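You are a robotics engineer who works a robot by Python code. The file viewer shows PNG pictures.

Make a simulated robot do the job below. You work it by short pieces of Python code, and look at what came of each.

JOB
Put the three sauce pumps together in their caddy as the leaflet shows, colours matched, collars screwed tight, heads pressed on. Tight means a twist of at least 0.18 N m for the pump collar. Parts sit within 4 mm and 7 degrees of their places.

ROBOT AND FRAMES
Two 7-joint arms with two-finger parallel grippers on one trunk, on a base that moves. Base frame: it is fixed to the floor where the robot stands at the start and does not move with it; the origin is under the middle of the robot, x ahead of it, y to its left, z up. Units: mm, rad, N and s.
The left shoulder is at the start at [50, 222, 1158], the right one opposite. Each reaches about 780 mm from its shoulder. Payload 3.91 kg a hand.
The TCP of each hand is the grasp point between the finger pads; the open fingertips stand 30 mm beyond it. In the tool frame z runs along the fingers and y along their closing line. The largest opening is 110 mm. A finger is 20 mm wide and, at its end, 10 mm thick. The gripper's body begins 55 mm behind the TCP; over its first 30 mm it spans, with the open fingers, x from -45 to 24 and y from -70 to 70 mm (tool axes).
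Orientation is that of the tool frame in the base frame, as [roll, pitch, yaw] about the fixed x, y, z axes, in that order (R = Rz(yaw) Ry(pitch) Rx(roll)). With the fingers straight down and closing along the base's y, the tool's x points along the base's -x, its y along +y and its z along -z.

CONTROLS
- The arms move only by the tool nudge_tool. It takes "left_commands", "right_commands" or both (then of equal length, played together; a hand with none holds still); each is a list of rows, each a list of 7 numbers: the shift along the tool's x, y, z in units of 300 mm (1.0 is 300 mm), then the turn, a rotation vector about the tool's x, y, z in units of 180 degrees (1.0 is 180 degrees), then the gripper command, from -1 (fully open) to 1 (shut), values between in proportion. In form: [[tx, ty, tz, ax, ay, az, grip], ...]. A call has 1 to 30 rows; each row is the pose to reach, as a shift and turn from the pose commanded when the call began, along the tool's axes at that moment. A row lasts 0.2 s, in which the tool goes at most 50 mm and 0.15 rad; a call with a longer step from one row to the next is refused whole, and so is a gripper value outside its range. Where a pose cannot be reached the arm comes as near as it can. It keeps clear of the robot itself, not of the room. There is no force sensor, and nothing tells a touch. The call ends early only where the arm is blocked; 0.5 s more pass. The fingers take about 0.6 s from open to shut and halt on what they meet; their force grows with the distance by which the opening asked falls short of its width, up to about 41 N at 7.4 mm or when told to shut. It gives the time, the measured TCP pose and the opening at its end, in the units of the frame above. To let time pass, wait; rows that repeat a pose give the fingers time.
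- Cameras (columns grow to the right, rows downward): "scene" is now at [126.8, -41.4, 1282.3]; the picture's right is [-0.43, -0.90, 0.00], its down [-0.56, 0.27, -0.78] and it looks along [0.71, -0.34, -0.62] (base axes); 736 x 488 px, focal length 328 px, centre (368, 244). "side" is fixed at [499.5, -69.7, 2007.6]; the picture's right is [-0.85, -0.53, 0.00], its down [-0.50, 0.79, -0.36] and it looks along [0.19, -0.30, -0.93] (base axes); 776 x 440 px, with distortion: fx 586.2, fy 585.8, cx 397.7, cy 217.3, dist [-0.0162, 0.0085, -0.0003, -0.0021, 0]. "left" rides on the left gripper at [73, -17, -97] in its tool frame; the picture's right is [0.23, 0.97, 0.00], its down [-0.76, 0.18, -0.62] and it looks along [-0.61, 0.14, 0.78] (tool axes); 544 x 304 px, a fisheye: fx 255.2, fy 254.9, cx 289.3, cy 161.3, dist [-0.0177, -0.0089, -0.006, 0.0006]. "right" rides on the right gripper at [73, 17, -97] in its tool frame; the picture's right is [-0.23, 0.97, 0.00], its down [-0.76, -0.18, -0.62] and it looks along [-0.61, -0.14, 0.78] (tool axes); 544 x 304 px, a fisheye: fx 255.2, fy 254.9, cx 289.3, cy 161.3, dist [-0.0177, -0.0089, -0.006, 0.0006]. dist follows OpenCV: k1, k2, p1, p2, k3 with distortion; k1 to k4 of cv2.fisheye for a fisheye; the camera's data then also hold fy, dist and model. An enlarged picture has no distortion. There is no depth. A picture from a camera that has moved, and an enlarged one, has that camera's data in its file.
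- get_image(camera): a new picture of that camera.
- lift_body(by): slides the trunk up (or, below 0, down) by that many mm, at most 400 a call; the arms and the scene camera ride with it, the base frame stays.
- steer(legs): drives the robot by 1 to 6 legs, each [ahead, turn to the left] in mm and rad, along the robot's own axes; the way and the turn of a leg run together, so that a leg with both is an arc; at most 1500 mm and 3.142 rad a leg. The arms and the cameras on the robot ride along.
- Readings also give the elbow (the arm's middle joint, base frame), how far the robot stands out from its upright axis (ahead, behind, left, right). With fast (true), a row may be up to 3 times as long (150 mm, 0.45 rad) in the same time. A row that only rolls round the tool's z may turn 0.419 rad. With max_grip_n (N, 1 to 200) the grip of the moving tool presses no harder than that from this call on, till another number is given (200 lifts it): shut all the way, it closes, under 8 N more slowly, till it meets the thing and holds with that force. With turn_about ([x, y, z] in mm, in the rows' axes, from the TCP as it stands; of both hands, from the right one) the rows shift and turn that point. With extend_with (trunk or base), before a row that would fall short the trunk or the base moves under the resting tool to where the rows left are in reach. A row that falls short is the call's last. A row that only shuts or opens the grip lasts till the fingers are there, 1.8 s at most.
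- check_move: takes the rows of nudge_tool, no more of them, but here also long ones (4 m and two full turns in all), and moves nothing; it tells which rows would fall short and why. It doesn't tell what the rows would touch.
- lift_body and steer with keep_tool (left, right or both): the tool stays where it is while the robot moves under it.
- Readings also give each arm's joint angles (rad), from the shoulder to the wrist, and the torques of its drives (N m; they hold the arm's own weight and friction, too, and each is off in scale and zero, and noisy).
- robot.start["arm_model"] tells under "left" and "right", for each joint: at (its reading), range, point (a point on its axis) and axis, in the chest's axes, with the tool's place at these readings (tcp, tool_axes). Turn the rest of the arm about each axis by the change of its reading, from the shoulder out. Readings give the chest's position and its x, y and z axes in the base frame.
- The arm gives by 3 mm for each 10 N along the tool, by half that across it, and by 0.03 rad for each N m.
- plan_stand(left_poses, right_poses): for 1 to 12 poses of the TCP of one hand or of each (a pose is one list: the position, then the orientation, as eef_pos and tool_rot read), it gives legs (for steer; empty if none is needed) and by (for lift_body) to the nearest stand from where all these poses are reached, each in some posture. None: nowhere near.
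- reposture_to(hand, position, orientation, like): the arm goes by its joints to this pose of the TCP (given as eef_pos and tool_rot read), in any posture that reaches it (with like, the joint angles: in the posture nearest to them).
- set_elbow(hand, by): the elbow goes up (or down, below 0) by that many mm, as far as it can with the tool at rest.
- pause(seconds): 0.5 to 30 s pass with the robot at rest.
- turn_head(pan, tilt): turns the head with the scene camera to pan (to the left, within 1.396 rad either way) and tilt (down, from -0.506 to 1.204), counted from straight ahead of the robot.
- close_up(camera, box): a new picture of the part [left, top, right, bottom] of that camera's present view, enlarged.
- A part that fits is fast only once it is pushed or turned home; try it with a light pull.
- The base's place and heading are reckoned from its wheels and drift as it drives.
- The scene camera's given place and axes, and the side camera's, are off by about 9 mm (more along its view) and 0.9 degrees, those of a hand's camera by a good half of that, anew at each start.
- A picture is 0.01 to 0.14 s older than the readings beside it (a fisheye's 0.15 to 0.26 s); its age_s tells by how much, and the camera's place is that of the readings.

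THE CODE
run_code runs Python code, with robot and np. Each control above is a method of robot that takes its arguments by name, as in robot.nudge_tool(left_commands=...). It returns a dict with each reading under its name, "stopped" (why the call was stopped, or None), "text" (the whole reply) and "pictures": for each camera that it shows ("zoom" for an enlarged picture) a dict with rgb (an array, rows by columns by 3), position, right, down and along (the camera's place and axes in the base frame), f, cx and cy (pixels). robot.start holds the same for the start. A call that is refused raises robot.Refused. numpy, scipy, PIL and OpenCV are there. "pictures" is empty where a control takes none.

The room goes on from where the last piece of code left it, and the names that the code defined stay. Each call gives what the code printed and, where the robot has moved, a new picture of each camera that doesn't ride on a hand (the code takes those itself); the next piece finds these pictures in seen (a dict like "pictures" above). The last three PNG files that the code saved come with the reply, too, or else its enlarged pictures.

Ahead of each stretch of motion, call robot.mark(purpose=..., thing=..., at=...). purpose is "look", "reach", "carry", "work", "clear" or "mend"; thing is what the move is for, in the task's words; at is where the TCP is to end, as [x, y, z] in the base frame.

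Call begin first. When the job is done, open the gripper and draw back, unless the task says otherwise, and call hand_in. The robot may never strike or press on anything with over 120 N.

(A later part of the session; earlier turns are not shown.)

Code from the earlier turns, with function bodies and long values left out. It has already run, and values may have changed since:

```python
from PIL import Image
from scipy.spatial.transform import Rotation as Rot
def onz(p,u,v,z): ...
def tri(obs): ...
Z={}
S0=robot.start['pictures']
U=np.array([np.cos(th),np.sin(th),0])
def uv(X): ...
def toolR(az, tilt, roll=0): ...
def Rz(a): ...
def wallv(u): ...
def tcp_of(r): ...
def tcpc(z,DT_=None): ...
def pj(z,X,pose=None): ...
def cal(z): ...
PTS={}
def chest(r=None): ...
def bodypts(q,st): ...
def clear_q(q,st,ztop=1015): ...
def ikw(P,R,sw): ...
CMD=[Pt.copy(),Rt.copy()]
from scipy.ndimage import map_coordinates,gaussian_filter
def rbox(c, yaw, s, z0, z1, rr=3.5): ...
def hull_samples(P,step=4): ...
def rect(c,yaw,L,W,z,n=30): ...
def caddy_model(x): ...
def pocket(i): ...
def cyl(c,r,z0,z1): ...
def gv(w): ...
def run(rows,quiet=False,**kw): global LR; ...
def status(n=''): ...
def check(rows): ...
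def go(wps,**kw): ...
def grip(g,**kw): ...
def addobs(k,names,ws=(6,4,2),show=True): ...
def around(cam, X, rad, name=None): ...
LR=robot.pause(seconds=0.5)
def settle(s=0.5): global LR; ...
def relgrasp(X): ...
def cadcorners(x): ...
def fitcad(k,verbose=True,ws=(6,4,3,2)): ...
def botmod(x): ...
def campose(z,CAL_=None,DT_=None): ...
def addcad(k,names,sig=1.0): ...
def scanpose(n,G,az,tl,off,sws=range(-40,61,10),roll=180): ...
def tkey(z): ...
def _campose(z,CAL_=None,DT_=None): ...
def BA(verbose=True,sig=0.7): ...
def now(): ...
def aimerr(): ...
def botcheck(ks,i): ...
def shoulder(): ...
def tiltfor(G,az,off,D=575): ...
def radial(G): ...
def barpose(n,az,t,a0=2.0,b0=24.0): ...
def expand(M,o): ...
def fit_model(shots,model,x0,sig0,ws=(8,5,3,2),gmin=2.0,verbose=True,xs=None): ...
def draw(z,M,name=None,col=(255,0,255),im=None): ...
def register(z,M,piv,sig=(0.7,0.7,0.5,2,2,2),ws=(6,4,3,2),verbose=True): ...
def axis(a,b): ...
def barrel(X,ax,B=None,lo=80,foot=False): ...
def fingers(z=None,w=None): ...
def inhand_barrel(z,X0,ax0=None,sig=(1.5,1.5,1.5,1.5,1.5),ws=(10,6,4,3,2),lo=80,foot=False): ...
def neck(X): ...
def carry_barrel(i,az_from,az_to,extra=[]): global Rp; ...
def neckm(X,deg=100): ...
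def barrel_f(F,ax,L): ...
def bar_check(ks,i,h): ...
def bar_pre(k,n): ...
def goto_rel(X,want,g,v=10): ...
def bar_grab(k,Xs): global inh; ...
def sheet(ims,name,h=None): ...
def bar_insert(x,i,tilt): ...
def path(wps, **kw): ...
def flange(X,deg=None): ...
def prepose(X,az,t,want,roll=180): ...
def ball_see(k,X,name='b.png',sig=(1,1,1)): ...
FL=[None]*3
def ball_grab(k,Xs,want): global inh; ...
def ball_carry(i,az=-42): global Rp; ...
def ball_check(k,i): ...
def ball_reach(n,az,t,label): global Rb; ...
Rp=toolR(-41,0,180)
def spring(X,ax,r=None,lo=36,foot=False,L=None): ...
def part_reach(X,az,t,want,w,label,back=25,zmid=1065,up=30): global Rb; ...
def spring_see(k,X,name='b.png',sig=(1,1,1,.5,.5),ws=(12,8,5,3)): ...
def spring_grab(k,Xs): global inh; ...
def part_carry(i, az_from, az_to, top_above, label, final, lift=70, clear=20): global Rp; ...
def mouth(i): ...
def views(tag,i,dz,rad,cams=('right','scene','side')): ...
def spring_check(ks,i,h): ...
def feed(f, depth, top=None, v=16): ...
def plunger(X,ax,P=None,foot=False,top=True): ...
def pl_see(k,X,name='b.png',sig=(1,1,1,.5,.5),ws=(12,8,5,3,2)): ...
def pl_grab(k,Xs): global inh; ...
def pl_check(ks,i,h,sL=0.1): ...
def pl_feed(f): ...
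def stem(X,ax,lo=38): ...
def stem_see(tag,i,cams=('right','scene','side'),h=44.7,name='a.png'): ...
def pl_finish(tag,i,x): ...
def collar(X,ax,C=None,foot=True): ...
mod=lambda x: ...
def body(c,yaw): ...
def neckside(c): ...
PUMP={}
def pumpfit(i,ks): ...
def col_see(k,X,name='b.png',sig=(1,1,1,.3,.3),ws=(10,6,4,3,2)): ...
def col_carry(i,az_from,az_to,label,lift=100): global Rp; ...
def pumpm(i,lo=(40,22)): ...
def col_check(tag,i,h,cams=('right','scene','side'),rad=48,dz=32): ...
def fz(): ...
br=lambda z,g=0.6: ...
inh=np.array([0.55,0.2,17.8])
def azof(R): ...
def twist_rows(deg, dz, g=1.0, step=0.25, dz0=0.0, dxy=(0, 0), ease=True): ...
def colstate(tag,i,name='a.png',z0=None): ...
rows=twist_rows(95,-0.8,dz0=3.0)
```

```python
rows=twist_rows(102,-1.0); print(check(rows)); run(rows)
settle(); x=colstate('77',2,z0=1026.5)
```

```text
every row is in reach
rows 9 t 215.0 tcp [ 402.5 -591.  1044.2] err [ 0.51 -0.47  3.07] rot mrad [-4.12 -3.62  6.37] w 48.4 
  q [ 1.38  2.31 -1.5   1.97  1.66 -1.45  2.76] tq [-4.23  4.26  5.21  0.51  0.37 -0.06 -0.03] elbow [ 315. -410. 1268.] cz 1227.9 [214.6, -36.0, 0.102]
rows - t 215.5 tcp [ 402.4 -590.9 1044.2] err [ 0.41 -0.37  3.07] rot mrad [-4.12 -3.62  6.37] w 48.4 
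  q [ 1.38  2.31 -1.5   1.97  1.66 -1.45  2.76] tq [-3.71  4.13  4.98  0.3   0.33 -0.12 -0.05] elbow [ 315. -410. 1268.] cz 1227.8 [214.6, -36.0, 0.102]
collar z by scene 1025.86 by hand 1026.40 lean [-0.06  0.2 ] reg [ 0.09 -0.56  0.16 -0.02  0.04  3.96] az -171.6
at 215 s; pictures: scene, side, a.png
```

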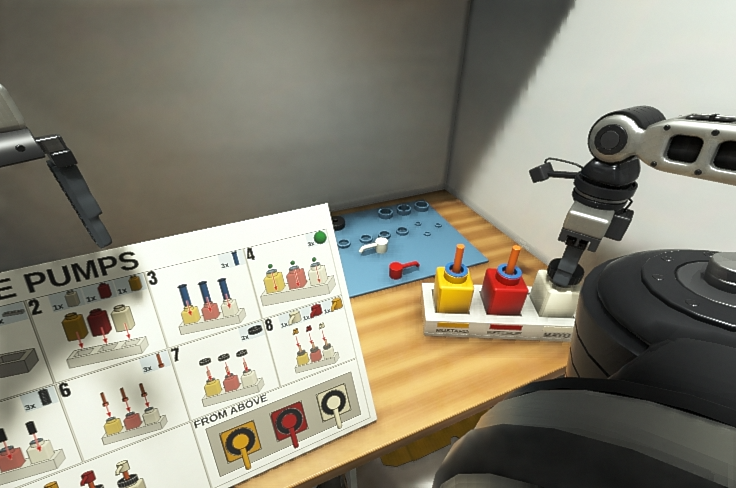

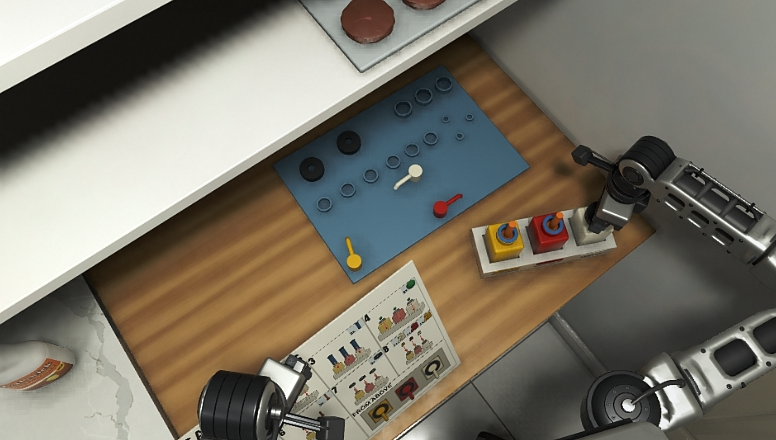

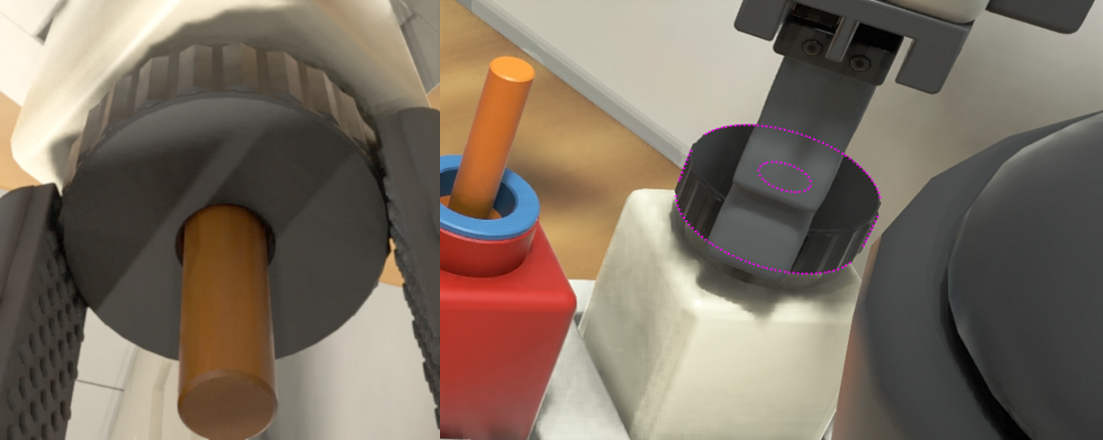

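```python
p,R=now(); cam=p+R@np.array([88,17,-118.])
Z['s78']=around('scene',cam,40,'a.png'); Z['d78']=around('side',cam,50,'b.png')
c=cal(Z['d75']); print(Z['d75']['rgb'].shape)
sc=776/805.
for q in [(1448,320),(1335,205)]:
    X=onz(c,(q[0]-693)*sc,q[1]*sc,902); print(X,uv(X),wallv(X@U))
sd=cal(dict(S0['side'],cam='side'))
for q in [(657,231),(470,35),(560,128)]:
    X=onz(sd,*q,902); print(X,uv(X),wallv(X@U))
print(uv(FL[2]))
```

```text
(443, 776, 3)
[ 280.07 -681.2   902.  ] [ 527.57 -513.95  902.  ] -515.5772953674776
[ 327.14 -698.69  902.  ] [ 577.71 -511.3   902.  ] -513.5714154014032
[ 277.98 -681.45  902.  ] [ 525.76 -515.01  902.  ] -515.6496250893493
[ 831.08 -896.72  902.  ] [1118.86 -492.91  902.  ] -491.92579210079185
[ 547.95 -788.43  902.  ] [ 816.01 -505.97  902.  ] -504.0396103142314
[ 603.22 -382.09 1014.93]
at 215 s; pictures: a.png, b.png
```

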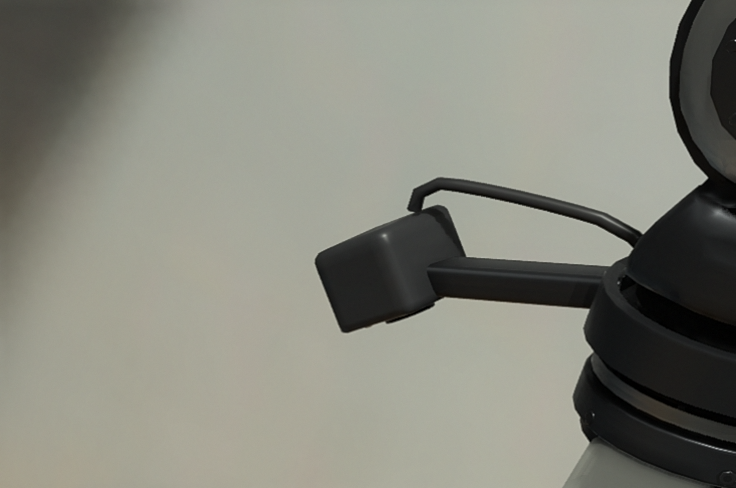

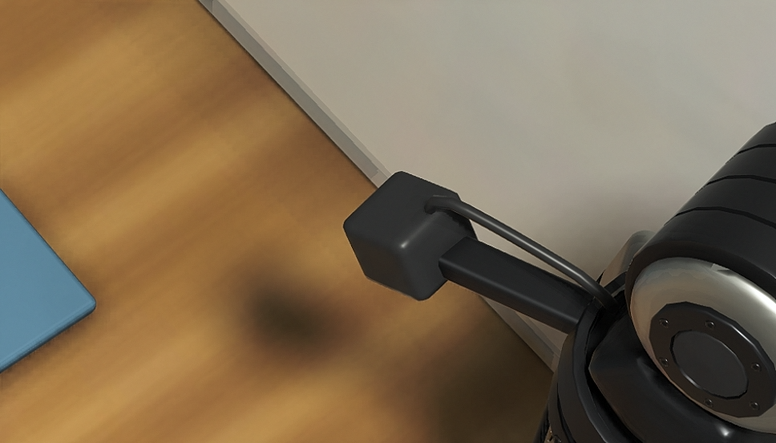

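```python
X,e=tri([(cal(Z['s78']),316,260),(cal(Z['d78']),344,225)]); t=R.T@(X-p); print(t,np.hypot(*t[:2]),e)
rows=twist_rows(-318,0,g=gv(60),step=0.4); print(len(rows),check(rows))
```

```text
[  98.2    14.67 -112.41] 99.29382286213523 [0.0, 0.0]
16 right hand would fall short: row 9, 10, 11, 12, 13, 14, 15 (row 9: joint 2, 5, 7 at its end (1 is at the shoulder); short by 1.0 mm and 2.129 rad; another posture of the arm reaches the last pose; with extend_with the robot looks for a place from which the rows are in reach)
at 215 s; pictures: scene, side
```

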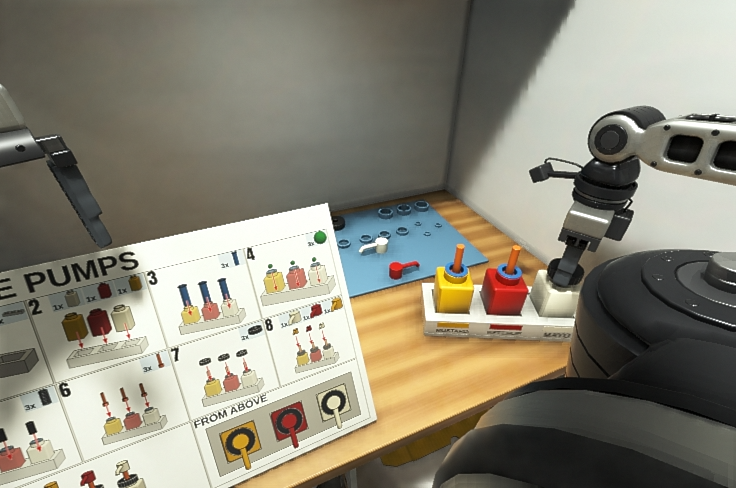

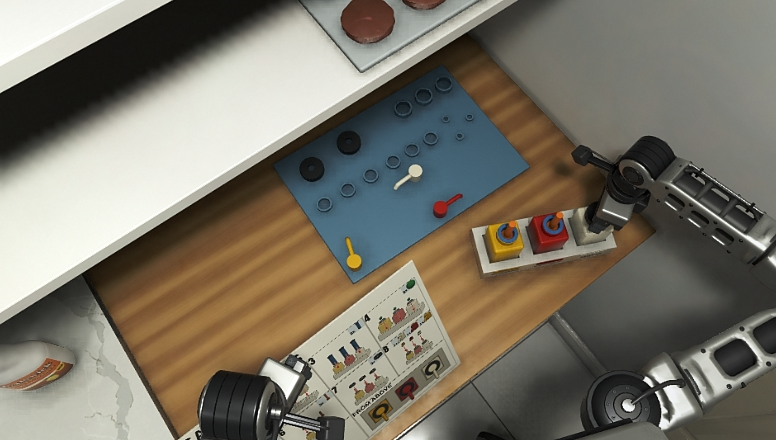

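```python
def rows_from(p0,Rs,wps):
    out=[]; prev=np.zeros(3)
    for p,R,g in wps:
        v=Rot.from_matrix(Rs.T@R).as_rotvec(); n=np.linalg.norm(v)
        if n>1e-6: v=min((v+2*np.pi*k*v/n for k in(-1,0,1)),key=lambda c:np.linalg.norm(c-prev))
        prev=v; out.append(list(np.r_[Rs.T@(p-p0)/300,v/np.pi,g]))
    return out
inh=np.array([0.3,0,17.8])
rows=twist_rows(-318,0,g=gv(60),step=0.4); print(len(rows),check(rows))
```

```text
16 every row is in reach
at 215 s; pictures: scene, side
```

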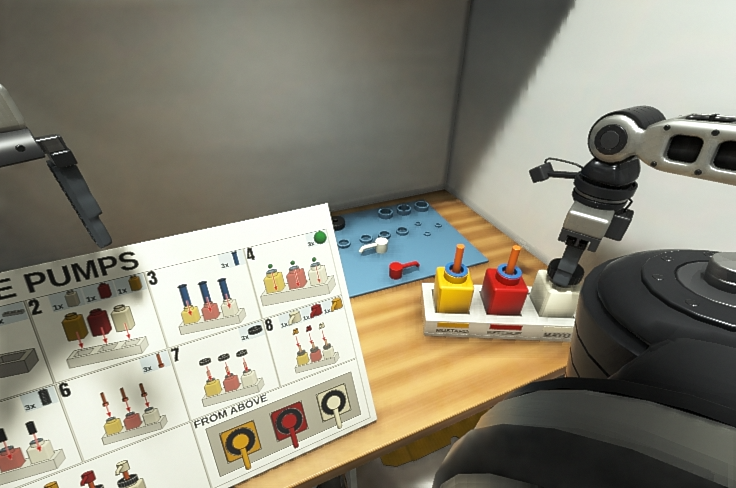

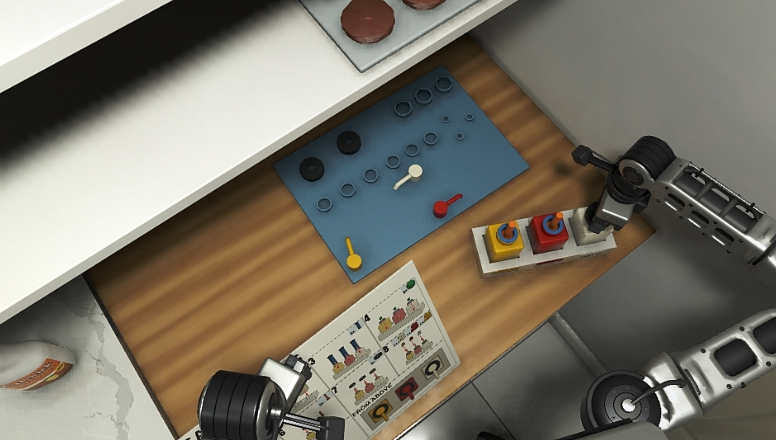

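```python
def rewind(deg,dz=0.,dxy=(0,0),N=12):
    grip(gv(60),quiet=True); run(twist_rows(-deg,0,g=gv(60),step=0.4,dz0=dz,dxy=dxy),quiet=True); grip(1.0,max_grip_n=N)
rewind(318,dz=1.5)
x=colstate('78',2,'b.png',z0=1026)
run(twist_rows(318,-3.2,step=0.3,dz0=-0.8))
settle(); x=colstate('79',2,z0=1023)
```

```text
rows 1 t 220.8 tcp [ 403.3 -590.2 1042.2] err [ 1.26  0.12 -0.43] rot mrad [2.29 4.48 5.41] w 47.6 
  q [ 1.48  2.3  -1.52  1.97  1.62 -1.54 -2.79] tq [-2.88  2.6   7.3  -0.07 -0.01  0.08 -0.08] elbow [ 318. -412. 1243.] cz 1224.5 [214.6, -36.0, 0.102]
collar z by scene 1025.04 by hand 1024.40 lean [0.32 0.16] reg [-0.51  0.39  0.13  0.02  0.01  7.09] az 146.3
rows 22 t 225.6 tcp [ 403.2 -590.2 1038.4] err [ 1.21  0.33 -0.23] rot mrad [-1.44 -1.21 -4.63] w 47.2 
  q [ 1.41  2.31 -1.53  1.97  1.64 -1.45  2.77] tq [-3.63  4.29  7.    0.3   0.06  0.15 -0.03] elbow [ 317. -413. 1261.] cz 1231.0 [214.6, -36.0, 0.102]
rows - t 226.1 tcp [ 403.2 -590.2 1038.4] err [ 1.21  0.33 -0.23] rot mrad [-0.04 -4.04 -3.63] w 47.2 
  q [ 1.41  2.31 -1.53  1.97  1.64 -1.45  2.77] tq [-2.65  3.5   7.16 -0.42 -0.01  0.03 -0.12] elbow [ 317. -413. 1261.] cz 1231.1 [214.6, -36.0, 0.102]
collar z by scene 1021.69 by hand 1020.60 lean [-0.12  0.1 ] reg [-0.24  0.97 -0.04  0.01  0.04  4.24] az -172.2
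at 226 s; pictures: scene, side, b.png, a.png
```

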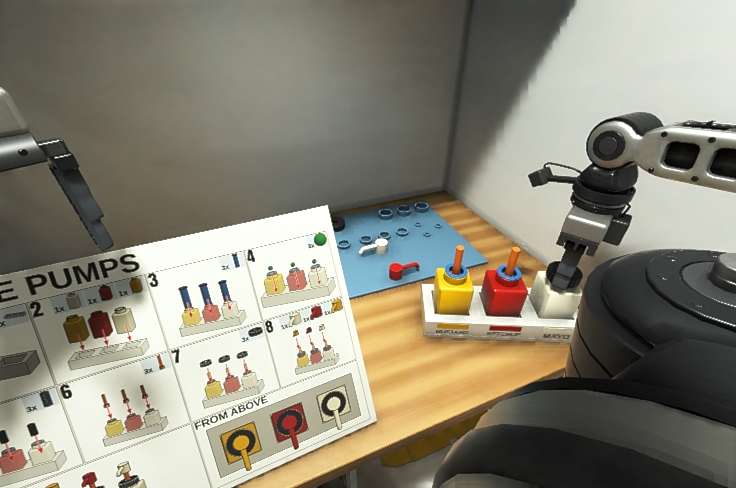

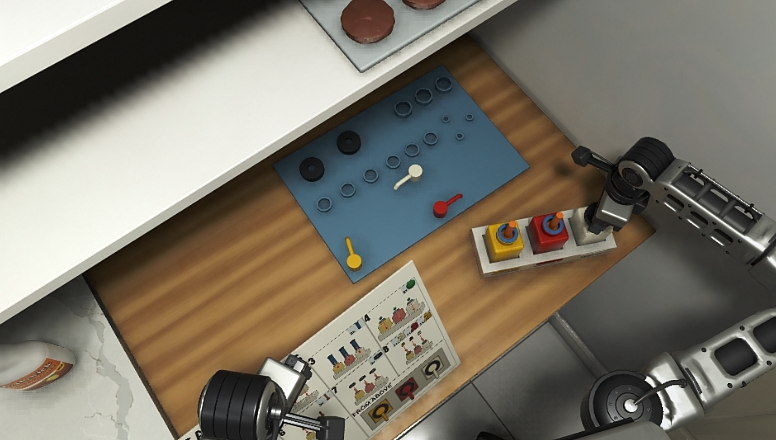

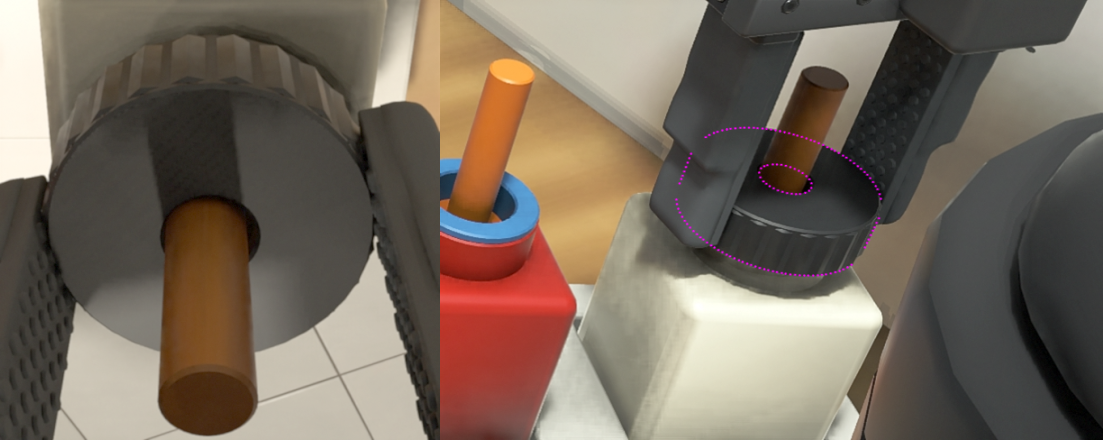

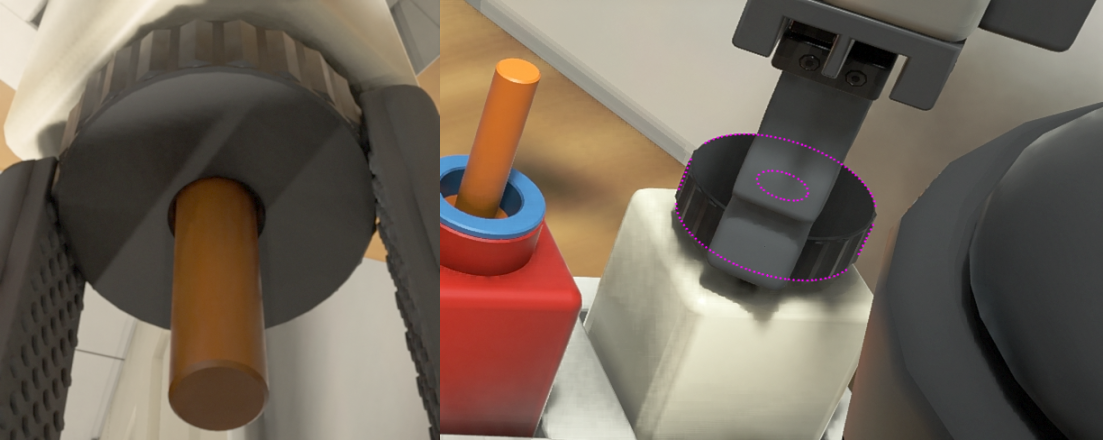

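```python
rewind(318,dz=0.5,N=6)
def turn_until(steps,thr=0.15,pitch=4.2):
    done=0
    for s_ in steps:
        run(twist_rows(s_,-pitch*s_/360,step=0.3),quiet=True); done+=s_
        tq=LR['right_joint torques'][6]+0.07; p,R=tcp_of(LR)
        print('turned',done,'T7 %.2f'%tq,'J7',LR['right_joint angles'][6],'lag mrad %.1f'%(Rot.from_matrix(R@CMD[1].T).as_rotvec()[2]*1000),'err',p-CMD[0],'w',LR['right_grip_width'])
        if abs(tq)>thr: break
    return done
done=turn_until([160,55,55,48])
settle(); x=colstate('80',2,z0=1021.7-4.2*done/360)
Z['d80']=around('side',pocket(0),70); fitcad('d80');
```

```text
rows 1 t 231.6 tcp [ 403.5 -590.9 1039.4] err [ 1.46 -0.58  0.27] rot mrad [-0.07 -1.16 -0.59] w 48.9 
  q [ 1.51  2.3  -1.55  1.97  1.6  -1.53 -2.78] tq [-2.93  2.    7.36 -0.02 -0.05  0.07 -0.07] elbow [ 319. -412. 1239.] cz 1230.1 [214.6, -36.0, 0.102]
turned 160 T7 -0.03 J7 0.01 lag mrad 2.8 err [ 0.62 -0.54 -1.06] w 49.0
turned 215 T7 0.11 J7 0.963 lag mrad 5.7 err [-0.1  -0.63 -0.32] w 48.6
turned 270 T7 0.17 J7 1.923 lag mrad 6.6 err [ 0.58 -0.16  0.32] w 48.4
rows - t 237.4 tcp [ 402.6 -590.9 1036.3] err [ 0.48 -0.16  0.32] rot mrad [-1.17 -3.54  6.61] w 48.4 
  q [ 1.44  2.31 -1.55  1.97  1.62 -1.47  1.93] tq [-3.7   4.37  5.54  0.04  0.26 -0.47  0.04] elbow [ 319. -411. 1254.] cz 1231.1 [214.6, -36.0, 0.102]
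collar z by scene 1020.69 by hand 1018.50 lean [-0.05 -0.  ] reg [-0.18  0.02  0.04 -0.01 -0.   -0.12] az -123.6
d80 caddy shift [-0.24  0.32 -0.1  -0.14]
at 237 s; pictures: scene, side, a.png
```

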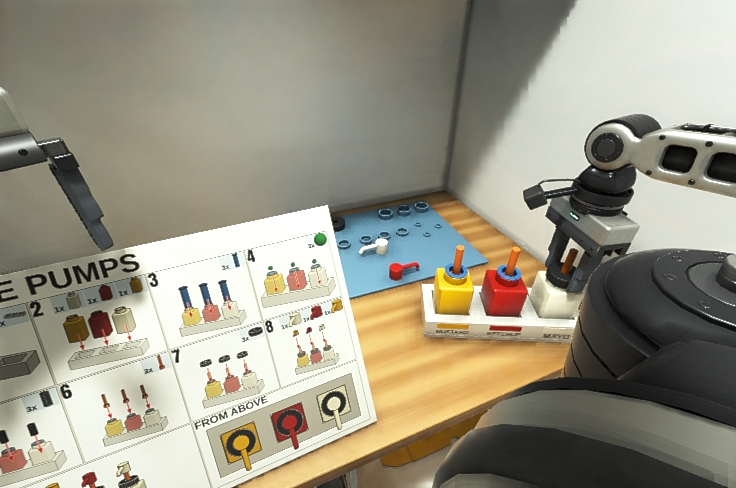

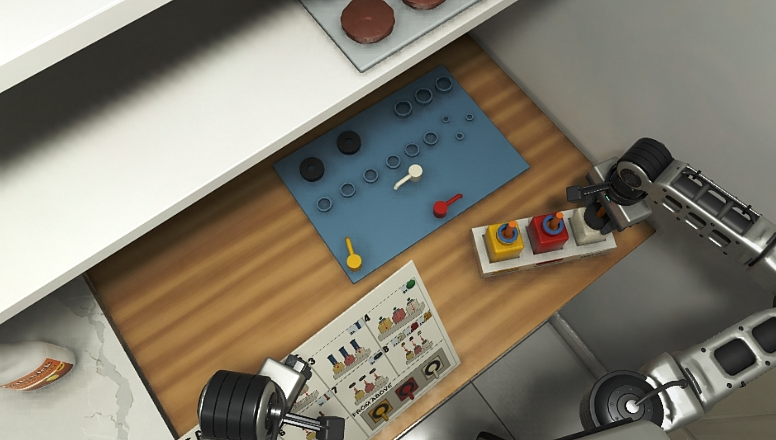

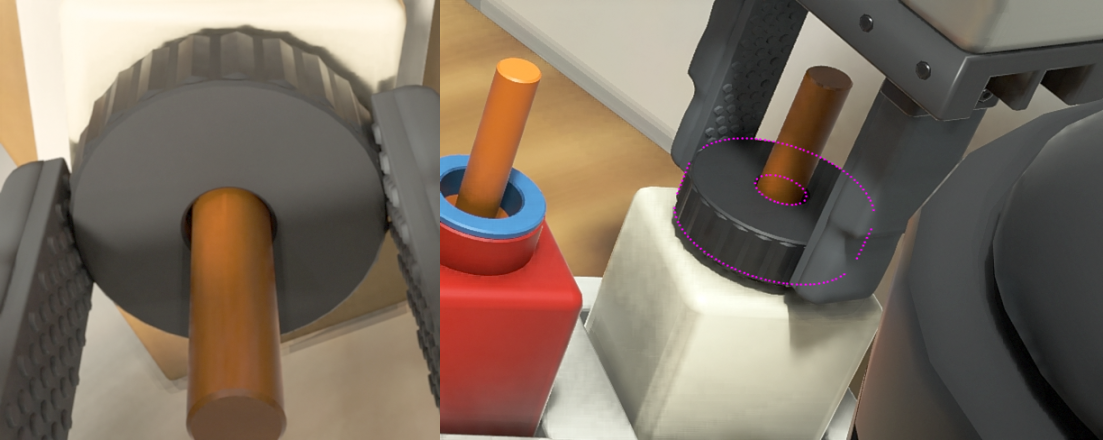

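```python
def ribs(z,c,r=24.6,zz=8):
    # brightness round the collar's side as seen in a picture, against the angle about the vertical
    o=campose(z)[0]; a0=np.degrees(np.arctan2(*(o-c)[[1,0]])); a=a0+np.arange(-50,50,0.25)
    im=z['rgb'].mean(2); pr=0
    for h in (zz-3,zz-1.5,zz,zz+1.5,zz+3):
        P=pj(z,np.c_[c[0]+r*np.cos(np.radians(a)),c[1]+r*np.sin(np.radians(a)),np.full(len(a),c[2]-h)])-0.5; pr=pr+map_coordinates(im,[P[:,1],P[:,0]],order=1,mode='nearest')
    return a,pr/5
def tighten(steps,N,goal=0.27):
    for s_ in steps:
        run(twist_rows(s_,0,step=0.12),quiet=True,max_grip_n=N)
        tq=LR['right_joint torques'][6]+0.07; p,R=tcp_of(LR)
        print('step',s_,'T7 %.2f'%tq,'J7',LR['right_joint angles'][6],'lag mrad %.1f'%(Rot.from_matrix(R@CMD[1].T).as_rotvec()[2]*1000),'err',p-CMD[0],'w',LR['right_grip_width'])
        if tq>goal: return True
    return False
A0=around('right',FL[2]+[0,0,5],32); B0=around('scene',FL[2],25)
ok=tighten([6,6],13)
settle(); A1=around('right',FL[2]+[0,0,5],32); B1=around('scene',FL[2],25)
sheet([br(A0)[:300],br(A1)[:300]],'a.png',400); sheet([br(B0)[100:400,200:520],br(B1)[100:400,200:520]],'b.png',500)
Z['d81']=around('side',pocket(0),70); fitcad('d81');
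```

```text
step 6 T7 0.32 J7 2.021 lag mrad 14.3 err [ 0.3  -0.28  0.32] w 48.5
rows - t 238.6 tcp [ 402.4 -591.1 1036.3] err [ 0.3  -0.38  0.32] rot mrad [-2.29 -2.77 12.34] w 48.5 
  q [ 1.43  2.31 -1.54  1.97  1.62 -1.46  2.02] tq [-3.52  5.37  6.29 -0.53  0.14 -0.52  0.22] elbow [ 320. -413. 1258.] cz 1231.1 [214.6, -36.0, 0.102]
d81 caddy shift [-0.1   0.12 -0.08 -0.24]
at 239 s; pictures: scene, side, a.png, b.png
```

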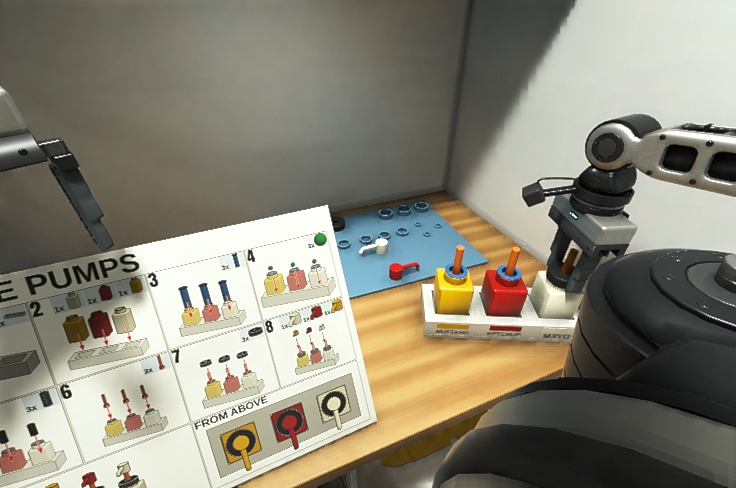

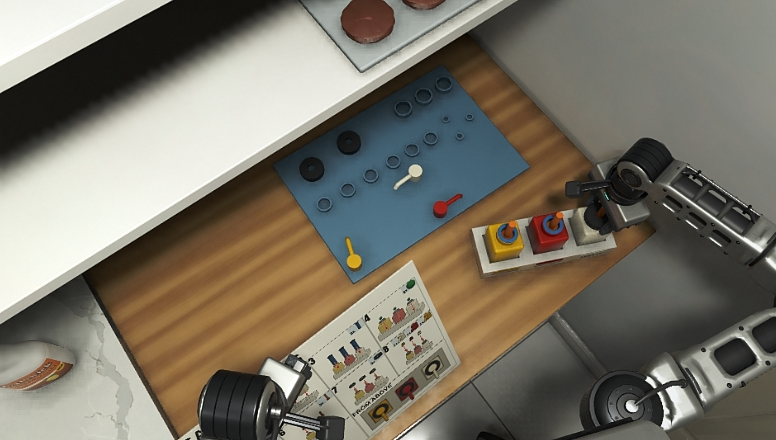

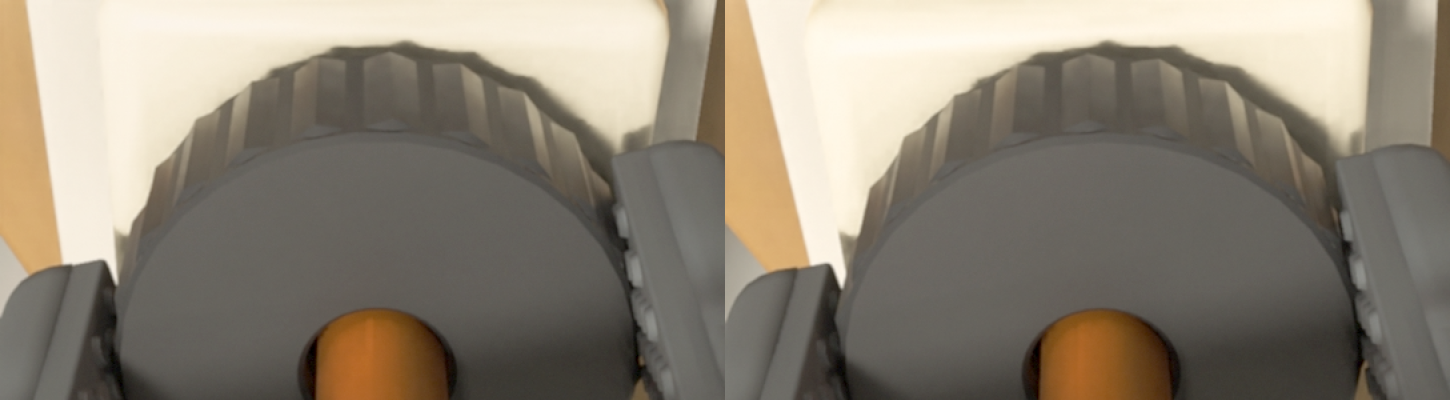

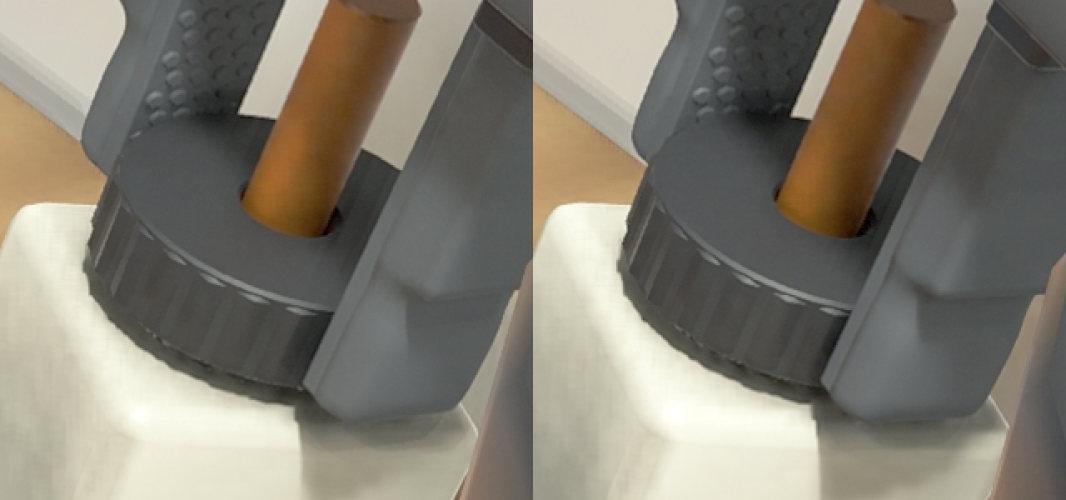

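```python
def pumpclear(q=None,top=1061):
    q=np.array(LR['right_joint angles']) if q is None else q
    S,p,R=bodypts(q,chest()); P=np.array([s[0] for s in S[:8]]); r=np.array([s[1] for s in S[:8]])
    return min((np.linalg.norm(P-np.r_[pocket(i)[:2],top],axis=1)-r).min() for i in range(3))
robot.mark(purpose='clear',thing='mayo pump collar',at=[float(a) for a in CMD[0]+[0,0,70]])
grip(gv(62),quiet=True)
Z['h82']=around('right',FL[2]+[0,0,-5],45); Z['s82']=around('scene',FL[2]+[0,0,-5],45)
WC2=(0,0,19.7)
Tb,Rb=prepose(PTS['col2'],-20,34,WC2); pre=Tb-26*Rb[:,2]; p0=CMD[0].copy(); d=p0-Tb; d[2]=0; d/=np.linalg.norm(d)
robot.mark(purpose='reach',thing='second collar',at=[float(a) for a in Tb])
rows=path([(p0+[0,0,88],CMD[1],gv(62)),(np.r_[(p0-190*d)[:2],1125],toolR(-50,12,180),gv(62)),(np.r_[(Tb+75*d)[:2],1045],Rb,gv(62)),(pre,Rb,gv(62),30)],blend=35); print(check(rows),len(rows))
print(min(pumpclear(ikw(p,R,-10)[0]) for p,R,g in rows))
run(rows); settle(); print('elbow over pumps',pumpclear(),clear_q(np.array(LR['right_joint angles']),chest()))
x=col_see('h83',PTS['col2']+[1,0,1.2],ws=(12,8,5,3,2))
```

```text
every row is in reach 26
35.6272852108915
rows 26 t 245.1 tcp [ 881.8 -502.5  962.4] err [0.55 1.63 1.17] rot mrad [ 1.38 -0.07 -0.64] w 62.3 
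  q [ 1.18  0.9  -1.2   0.85  1.1  -0.91  0.47] tq [18.04  7.15  5.56  2.21 -0.36  0.56 -0.03] elbow [ 631. -219. 1155.] cz 1227.7 [214.6, -36.0, 0.102]
rows - t 245.6 tcp [ 881.6 -502.7  962.6] err [0.35 1.43 1.37] rot mrad [ 1.38 -0.07 -0.64] w 62.3 
  q [ 1.18  0.9  -1.2   0.85  1.1  -0.91  0.47] tq [18.03  7.2   5.66  1.99 -0.27  0.6  -0.06] elbow [ 633. -220. 1157.] cz 1227.7 [214.6, -36.0, 0.102]
elbow over pumps 36.34166917024244 [223.64 115.35 270.39  62.22]
fit [ 906.57 -512.2   925.22   -0.08    0.02] +- [0.21 0.11 0.15 0.23 0.23] inl 0.61
seen - guess [0.3  0.67 0.68] in hand [-1.26 -0.42 45.92]
at 246 s; pictures: scene, side, b.png
```

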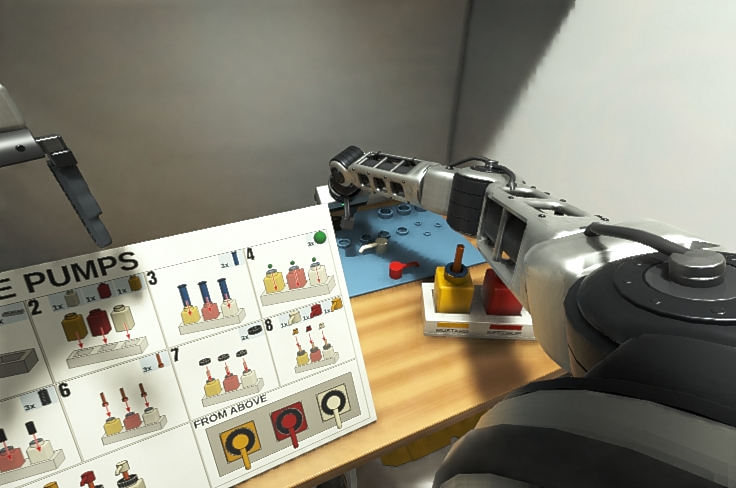

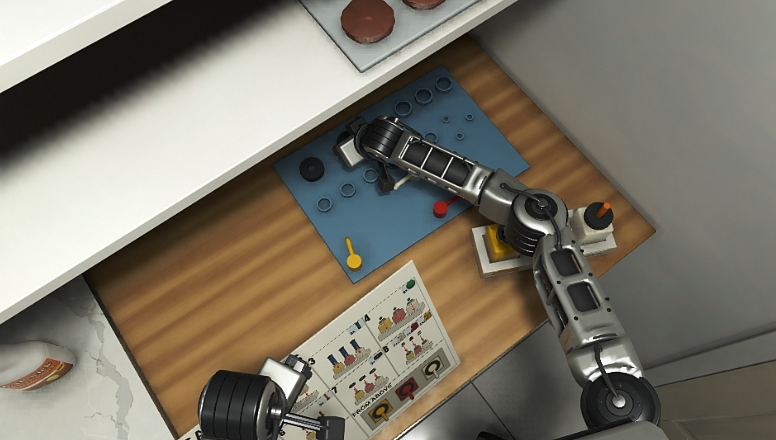

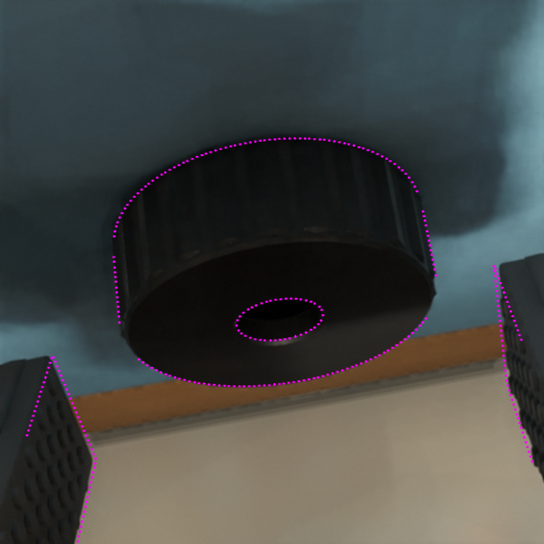

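```python
print(pumpclear())
p,R=now(); d=x[:3]-(p+R@np.array([0,0,19.7])); print(d)
r=robot.get_image(camera='side'); 
from PIL import Image
Image.fromarray(r['pictures']['side']['rgb']).save('a.png')
r=robot.get_image(camera='scene'); Image.fromarray(r['pictures']['scene']['rgb']).save('b.png')
r=robot.get_image(camera='right'); Image.fromarray(r['pictures']['right']['rgb']).save('c.png')
```

```text
36.34166917024244
[ 14.62  -5.75 -21.04]
at 246 s; pictures: a.png, b.png, c.png
```

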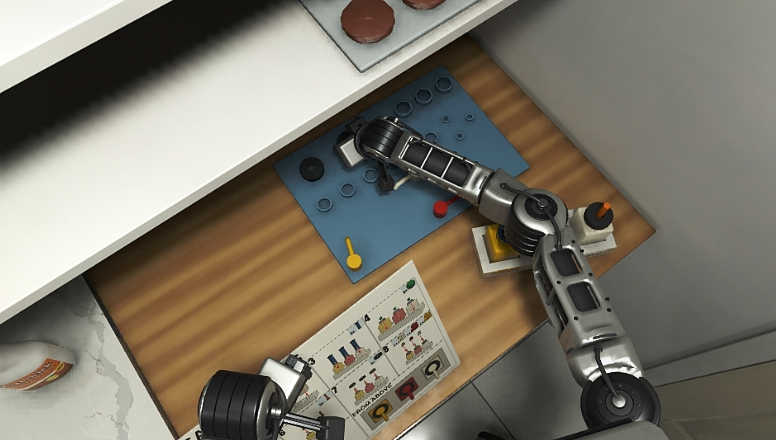

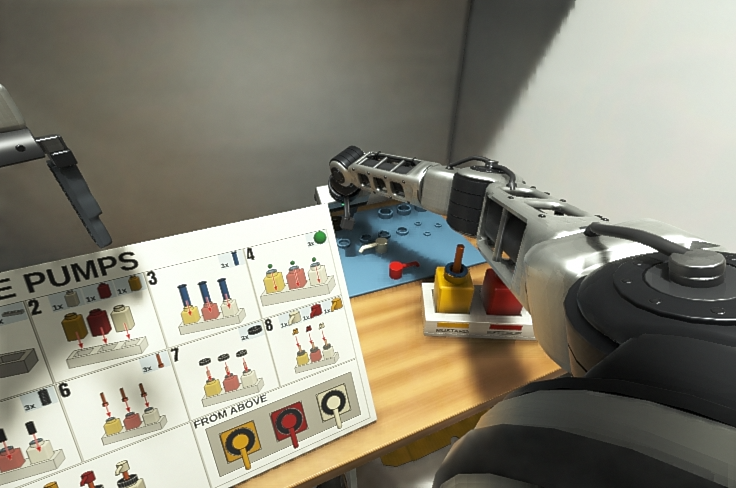

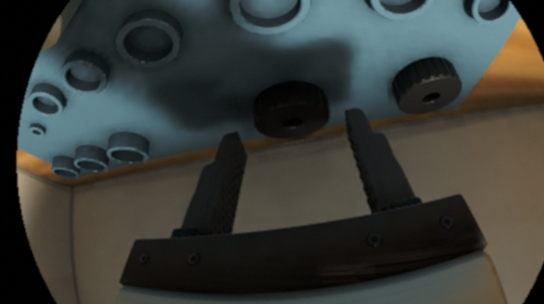

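```python
WC2=(0,0,19.7)
robot.mark(purpose='reach',thing='second collar',at=[896.0,-509.9,940.2])
goto_rel(x[:3],WC2,gv(62))
print('pumpclear',pumpclear(), LR['right_elbow'])
grip(1.0,max_grip_n=20)
settle()
x=col_see('c2g',x[:3])
p,R=now(); print(p,LR['right_grip_width'])
```

```text
pumpclear 32.647508170362954 [513.5, -428.7, 1147.7]
rows 1 t 247.9 tcp [ 895.6 -508.9  940. ] err [-0.27  0.98 -0.19] rot mrad [ 1.13 -3.17  0.93] w 47.1 
  q [ 1.18  0.78 -1.18  0.62  1.14 -0.84  0.34] tq [18.91  6.3   4.31  2.   -0.19  0.64 -0.07] elbow [ 642. -190. 1148.] cz 1227.7 [214.6, -36.0, 0.102]
rows - t 248.4 tcp [ 895.6 -508.9  940. ] err [-0.27  0.98 -0.19] rot mrad [ 1.13 -3.17  0.93] w 47.1 
  q [ 1.18  0.78 -1.18  0.62  1.14 -0.84  0.34] tq [18.91  6.24  4.33  2.06 -0.2   0.65 -0.07] elbow [ 642. -190. 1148.] cz 1227.7 [214.6, -36.0, 0.102]
fit [ 906.38 -512.68  924.36    0.1    -0.02] +- [0.25 0.14 0.14 0.22 0.23] inl 0.45
seen - guess [-0.19 -0.47 -0.86] in hand [-0.67  0.09 19.35]
[ 895.6 -508.9  940. ] 47.1
at 248 s; pictures: scene, side, b.png
```

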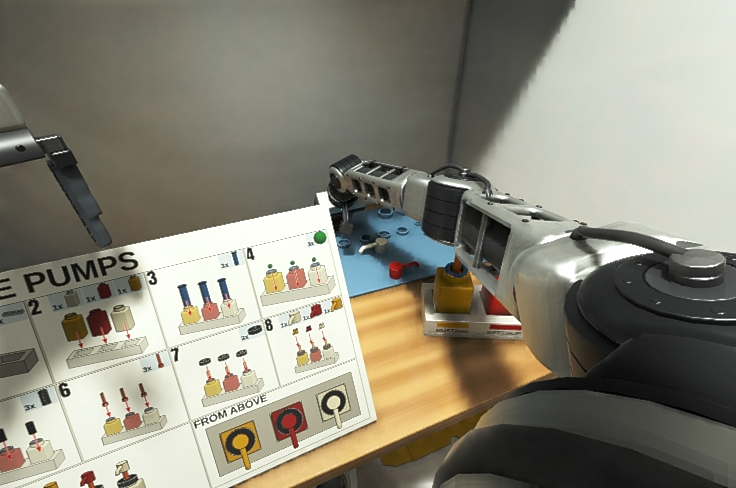

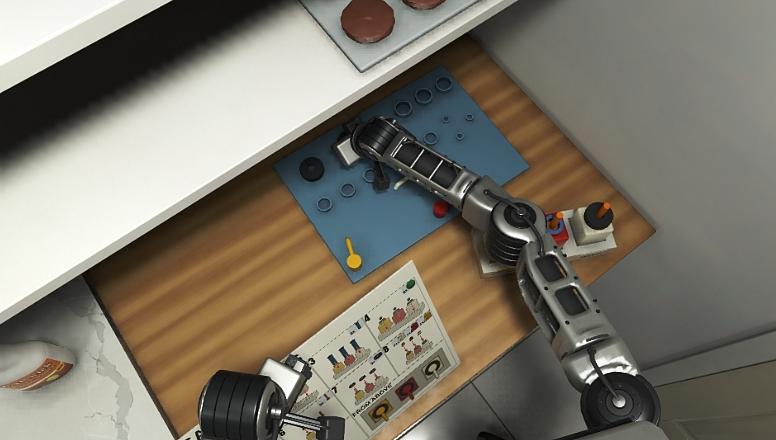

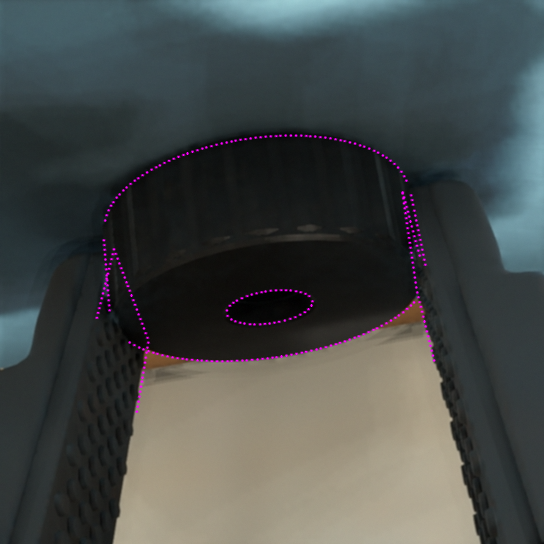

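```python
inh=np.array([-0.6,0.0,19.4])
for az in (10,20,30):
    scanpose('k',PUMP[1]['s']+[0,0,7.5],az,34,19.4,sws=range(-40,41,20))
for az in (150,160,170,180):
    scanpose('v',np.r_[PUMP[1]['b'],1027.5],az,0,17.8,sws=range(-20,21,20))
print(PUMP[1])
```

```text
k 10 34 -40 [-0.84  0.62  1.52  2.18  1.54 -1.67 -0.4 ] m 0.31 [ 89. 243. 272.  -9.] D 308
k 10 34 -20 [ 1.92  2.51 -1.57  2.18  1.69 -1.36 -0.41] m 0.05 [ 67. 243. 272.  66.] D 308
k 10 34 0 [ 1.54  2.52 -1.52  2.18  1.87 -1.05 -0.48] m 0.05 [ 62. 243. 272. 152.] D 308
k 20 34 -40 [-0.84  0.66  1.52  2.09  1.61 -1.72 -0.58] m 0.29 [ 79. 254. 263.  -5.] D 328
k 20 34 -20 [ 1.92  2.47 -1.57  2.09  1.78 -1.41 -0.62] m 0.10 [ 63. 254. 263.  69.] D 328
k 20 34 0 [ 1.54  2.48 -1.52  2.09  1.98 -1.12 -0.71] m 0.09 [ 57. 254. 263. 152.] D 328
k 20 34 20 [ 1.17  2.5  -1.47  2.09  2.26 -0.86 -0.9 ] m 0.07 [ 68. 254. 263. 190.] D 328
k 20 34 40 [ 0.8   2.53 -1.44  2.09  2.68 -0.66 -1.25] m 0.03 [ 79. 254. 263. 201.] D 328
k 30 34 -40 [-0.83  0.71  1.5   2.01  1.68 -1.77 -0.74] m 0.23 [ 64. 264. 252.  -0.] D 348
k 30 34 -20 [ 1.93  2.42 -1.58  2.01  1.86 -1.48 -0.8 ] m 0.15 [ 58. 264. 252.  71.] D 348
k 30 34 0 [ 1.54  2.43 -1.52  2.01  2.06 -1.2  -0.92] m 0.14 [ 52. 264. 252. 152.] D 348
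k 30 34 20 [ 1.16  2.45 -1.47  2.01  2.34 -0.96 -1.12] m 0.12 [ 63. 264. 252. 189.] D 348
k 30 34 40 [ 0.79  2.48 -1.43  2.01  2.73 -0.79 -1.44] m 0.08 [ 64. 264. 252. 200.] D 348
v 150 0 -20 [ 2.11  2.14 -1.82  2.07  1.42 -1.89 -2.57] m 0.12 [ 48. 194. 215.  66.] D 333
v 150 0 0 [ 1.55  2.11 -1.53  2.07  1.59 -1.58 -2.55] m 0.43 [ 37. 194. 215. 149.] D 333
v 150 0 20 [ 1.    2.17 -1.25  2.07  1.77 -1.28 -2.59] m 0.40 [ 50. 194. 215. 184.] D 333
v 160 0 -20 [ 2.11  2.14 -1.82  2.07  1.42 -1.89 -2.75] m 0.12 [ 48. 196. 215.  66.] D 333
v 160 0 0 [ 1.55  2.11 -1.53  2.07  1.59 -1.58 -2.73] m 0.27 [ 37. 196. 215. 149.] D 333
v 160 0 20 [ 1.    2.17 -1.25  2.07  1.77 -1.28 -2.76] m 0.24 [ 50. 196. 215. 184.] D 333
v 170 0 -20 [-1.03  1.    1.32  2.07  1.42 -1.89 -2.92] m 0.08 [ 48. 200. 215.  66.] D 333
v 170 0 0 [ 1.55  2.11 -1.53  2.07  1.59 -1.58 -2.9 ] m 0.10 [ 37. 200. 215. 149.] D 333
v 170 0 20 [ 1.    2.17 -1.25  2.07  1.77 -1.28 -2.94] m 0.07 [ 50. 200. 215. 184.] D 333
{'b': array([ 465.39, -531.83]), 'yaw': np.float64(43.02224108100894), 'f': array([ 465.31, -530.98, 1014.92]), 's': array([ 465.5 , -532.04, 1059.98]), 'ax': array([0., 0., 1.])}
at 248 s; pictures: none, as the robot has not moved
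```

```python
col_carry(1,-20,25,'second collar')
x=col_check('c2h',1,7.5)
```

```text
rows 21 t 253.1 tcp [ 456.1 -536.3 1084.7] err [0.88 0.53 1.47] rot mrad [-0.52 -2.    3.37] w 47.1 
  q [ 1.41  2.46 -1.51  2.05  2.11 -1.06 -0.89] tq [-4.92  2.77  7.11 -0.13  0.38  0.58 -0.03] elbow [ 270. -400. 1265.] cz 1229.3 [214.6, -36.0, 0.102]
rows - t 253.6 tcp [ 456.2 -536.1 1084.6] err [0.98 0.73 1.37] rot mrad [-1.04  1.07  2.93] w 47.1 
  q [ 1.41  2.46 -1.51  2.05  2.11 -1.06 -0.89] tq [-4.63  2.82  7.45 -0.51  0.51  0.44 -0.06] elbow [ 270. -400. 1265.] cz 1229.3 [214.6, -36.0, 0.102]
right registered [-1.09 -0.66  0.31 -0.08  0.04 -0.  ]
scene registered [ 0.03 -0.7   0.18  0.01 -0.09  0.  ]
side registered [ 0.2  -0.33  0.04 -0.   -0.01 -0.05]
fit [ 465.35 -531.91 1068.87   -0.21    0.01] +- [0.1  0.07 0.08 0.3  0.32] inl 0.41
collar top - stem top [-0.15  0.13  8.89] by hand [-0.13  0.09  9.17] lean [-0.21  0.01] collar - neck [-0.04 -0.08] z 1068.8706805634854
at 254 s; pictures: scene, side, a.png
```

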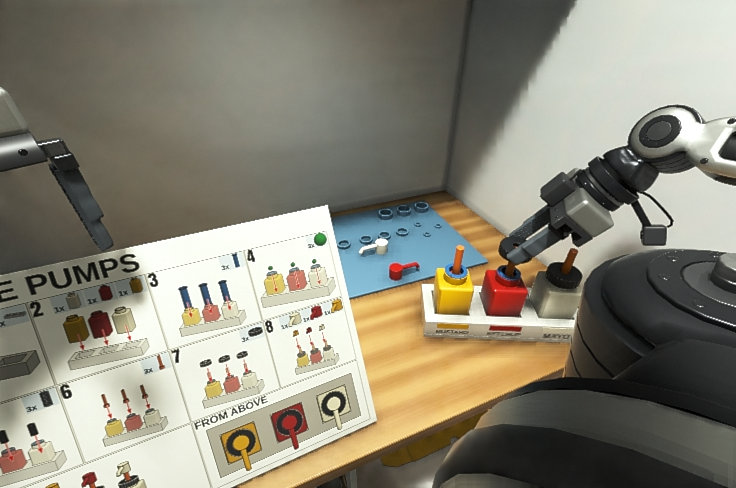

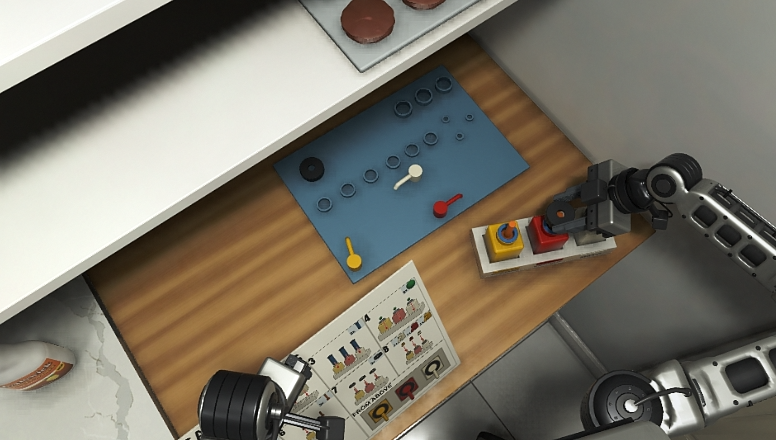

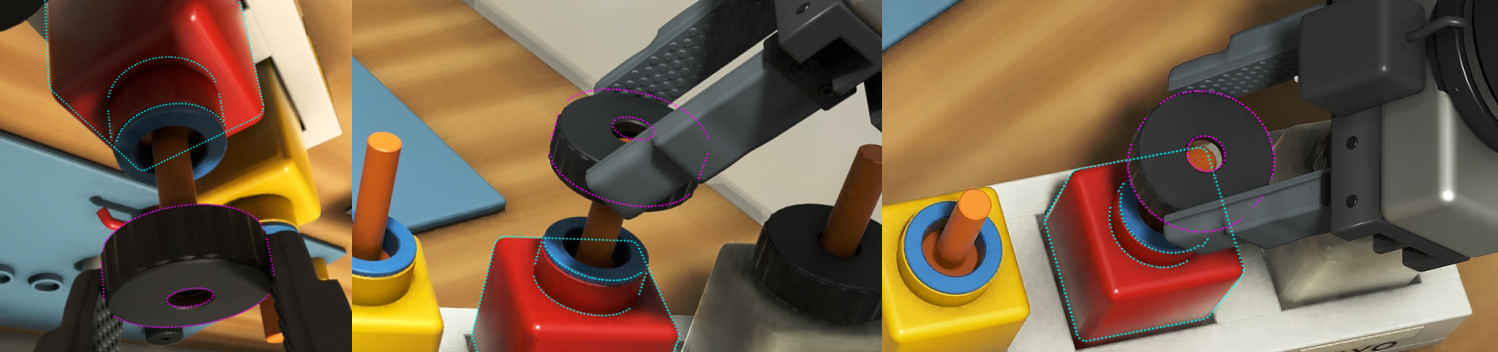

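```python
d=np.r_[PUMP[1]['b']-x[:2],1027.6-x[2]]
p0=CMD[0].copy()
robot.mark(purpose='carry',thing='second collar',at=[float(a) for a in p0+d])
go([(p0+[0,0,-12],CMD[1],1.0,6),(p0+d+[0,0,8],CMD[1],1.0,12),(p0+d,CMD[1],1.0,4)],blend=3,amax=6)
settle()
x=col_check('c2s',1,-32)
```

```text
rows 8 t 255.4 tcp [ 455.6 -537.3 1043.4] err [ 0.35 -0.55  1.44] rot mrad [ 0.37 -1.58  1.03] w 47.1 
  q [ 1.44  2.44 -1.66  2.04  2.06 -0.97 -0.93] tq [-5.46  1.67  5.03  0.42 -0.15  0.38 -0.05] elbow [ 279. -405. 1255.] cz 1229.4 [214.6, -36.0, 0.102]
rows - t 255.9 tcp [ 455.7 -537.3 1043.4] err [ 0.45 -0.55  1.44] rot mrad [ 0.37 -1.58  1.03] w 47.1 
  q [ 1.44  2.44 -1.66  2.04  2.06 -0.97 -0.93] tq [-5.17  2.89  5.41  0.2  -0.02  0.21 -0.09] elbow [ 279. -405. 1255.] cz 1229.3 [214.6, -36.0, 0.102]
right registered [-1.36  0.02 -0.16 -0.01 -0.02 -0.07]
scene registered [-0.05 -1.03  0.12 -0.03 -0.03 -0.02]
side registered [-0.5   0.    0.12  0.03  0.03 -0.04]
fit [ 465.73 -532.23 1027.19    0.16   -0.07] +- [0.1  0.08 0.08 0.34 0.35] inl 0.39
collar top - stem top [  0.23  -0.2  -32.8 ] by hand [ -0.86  -0.43 -32.48] lean [ 0.16 -0.07] collar - neck [ 0.35 -0.41] z 1027.1870331909138
at 256 s; pictures: scene, side, a.png
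```

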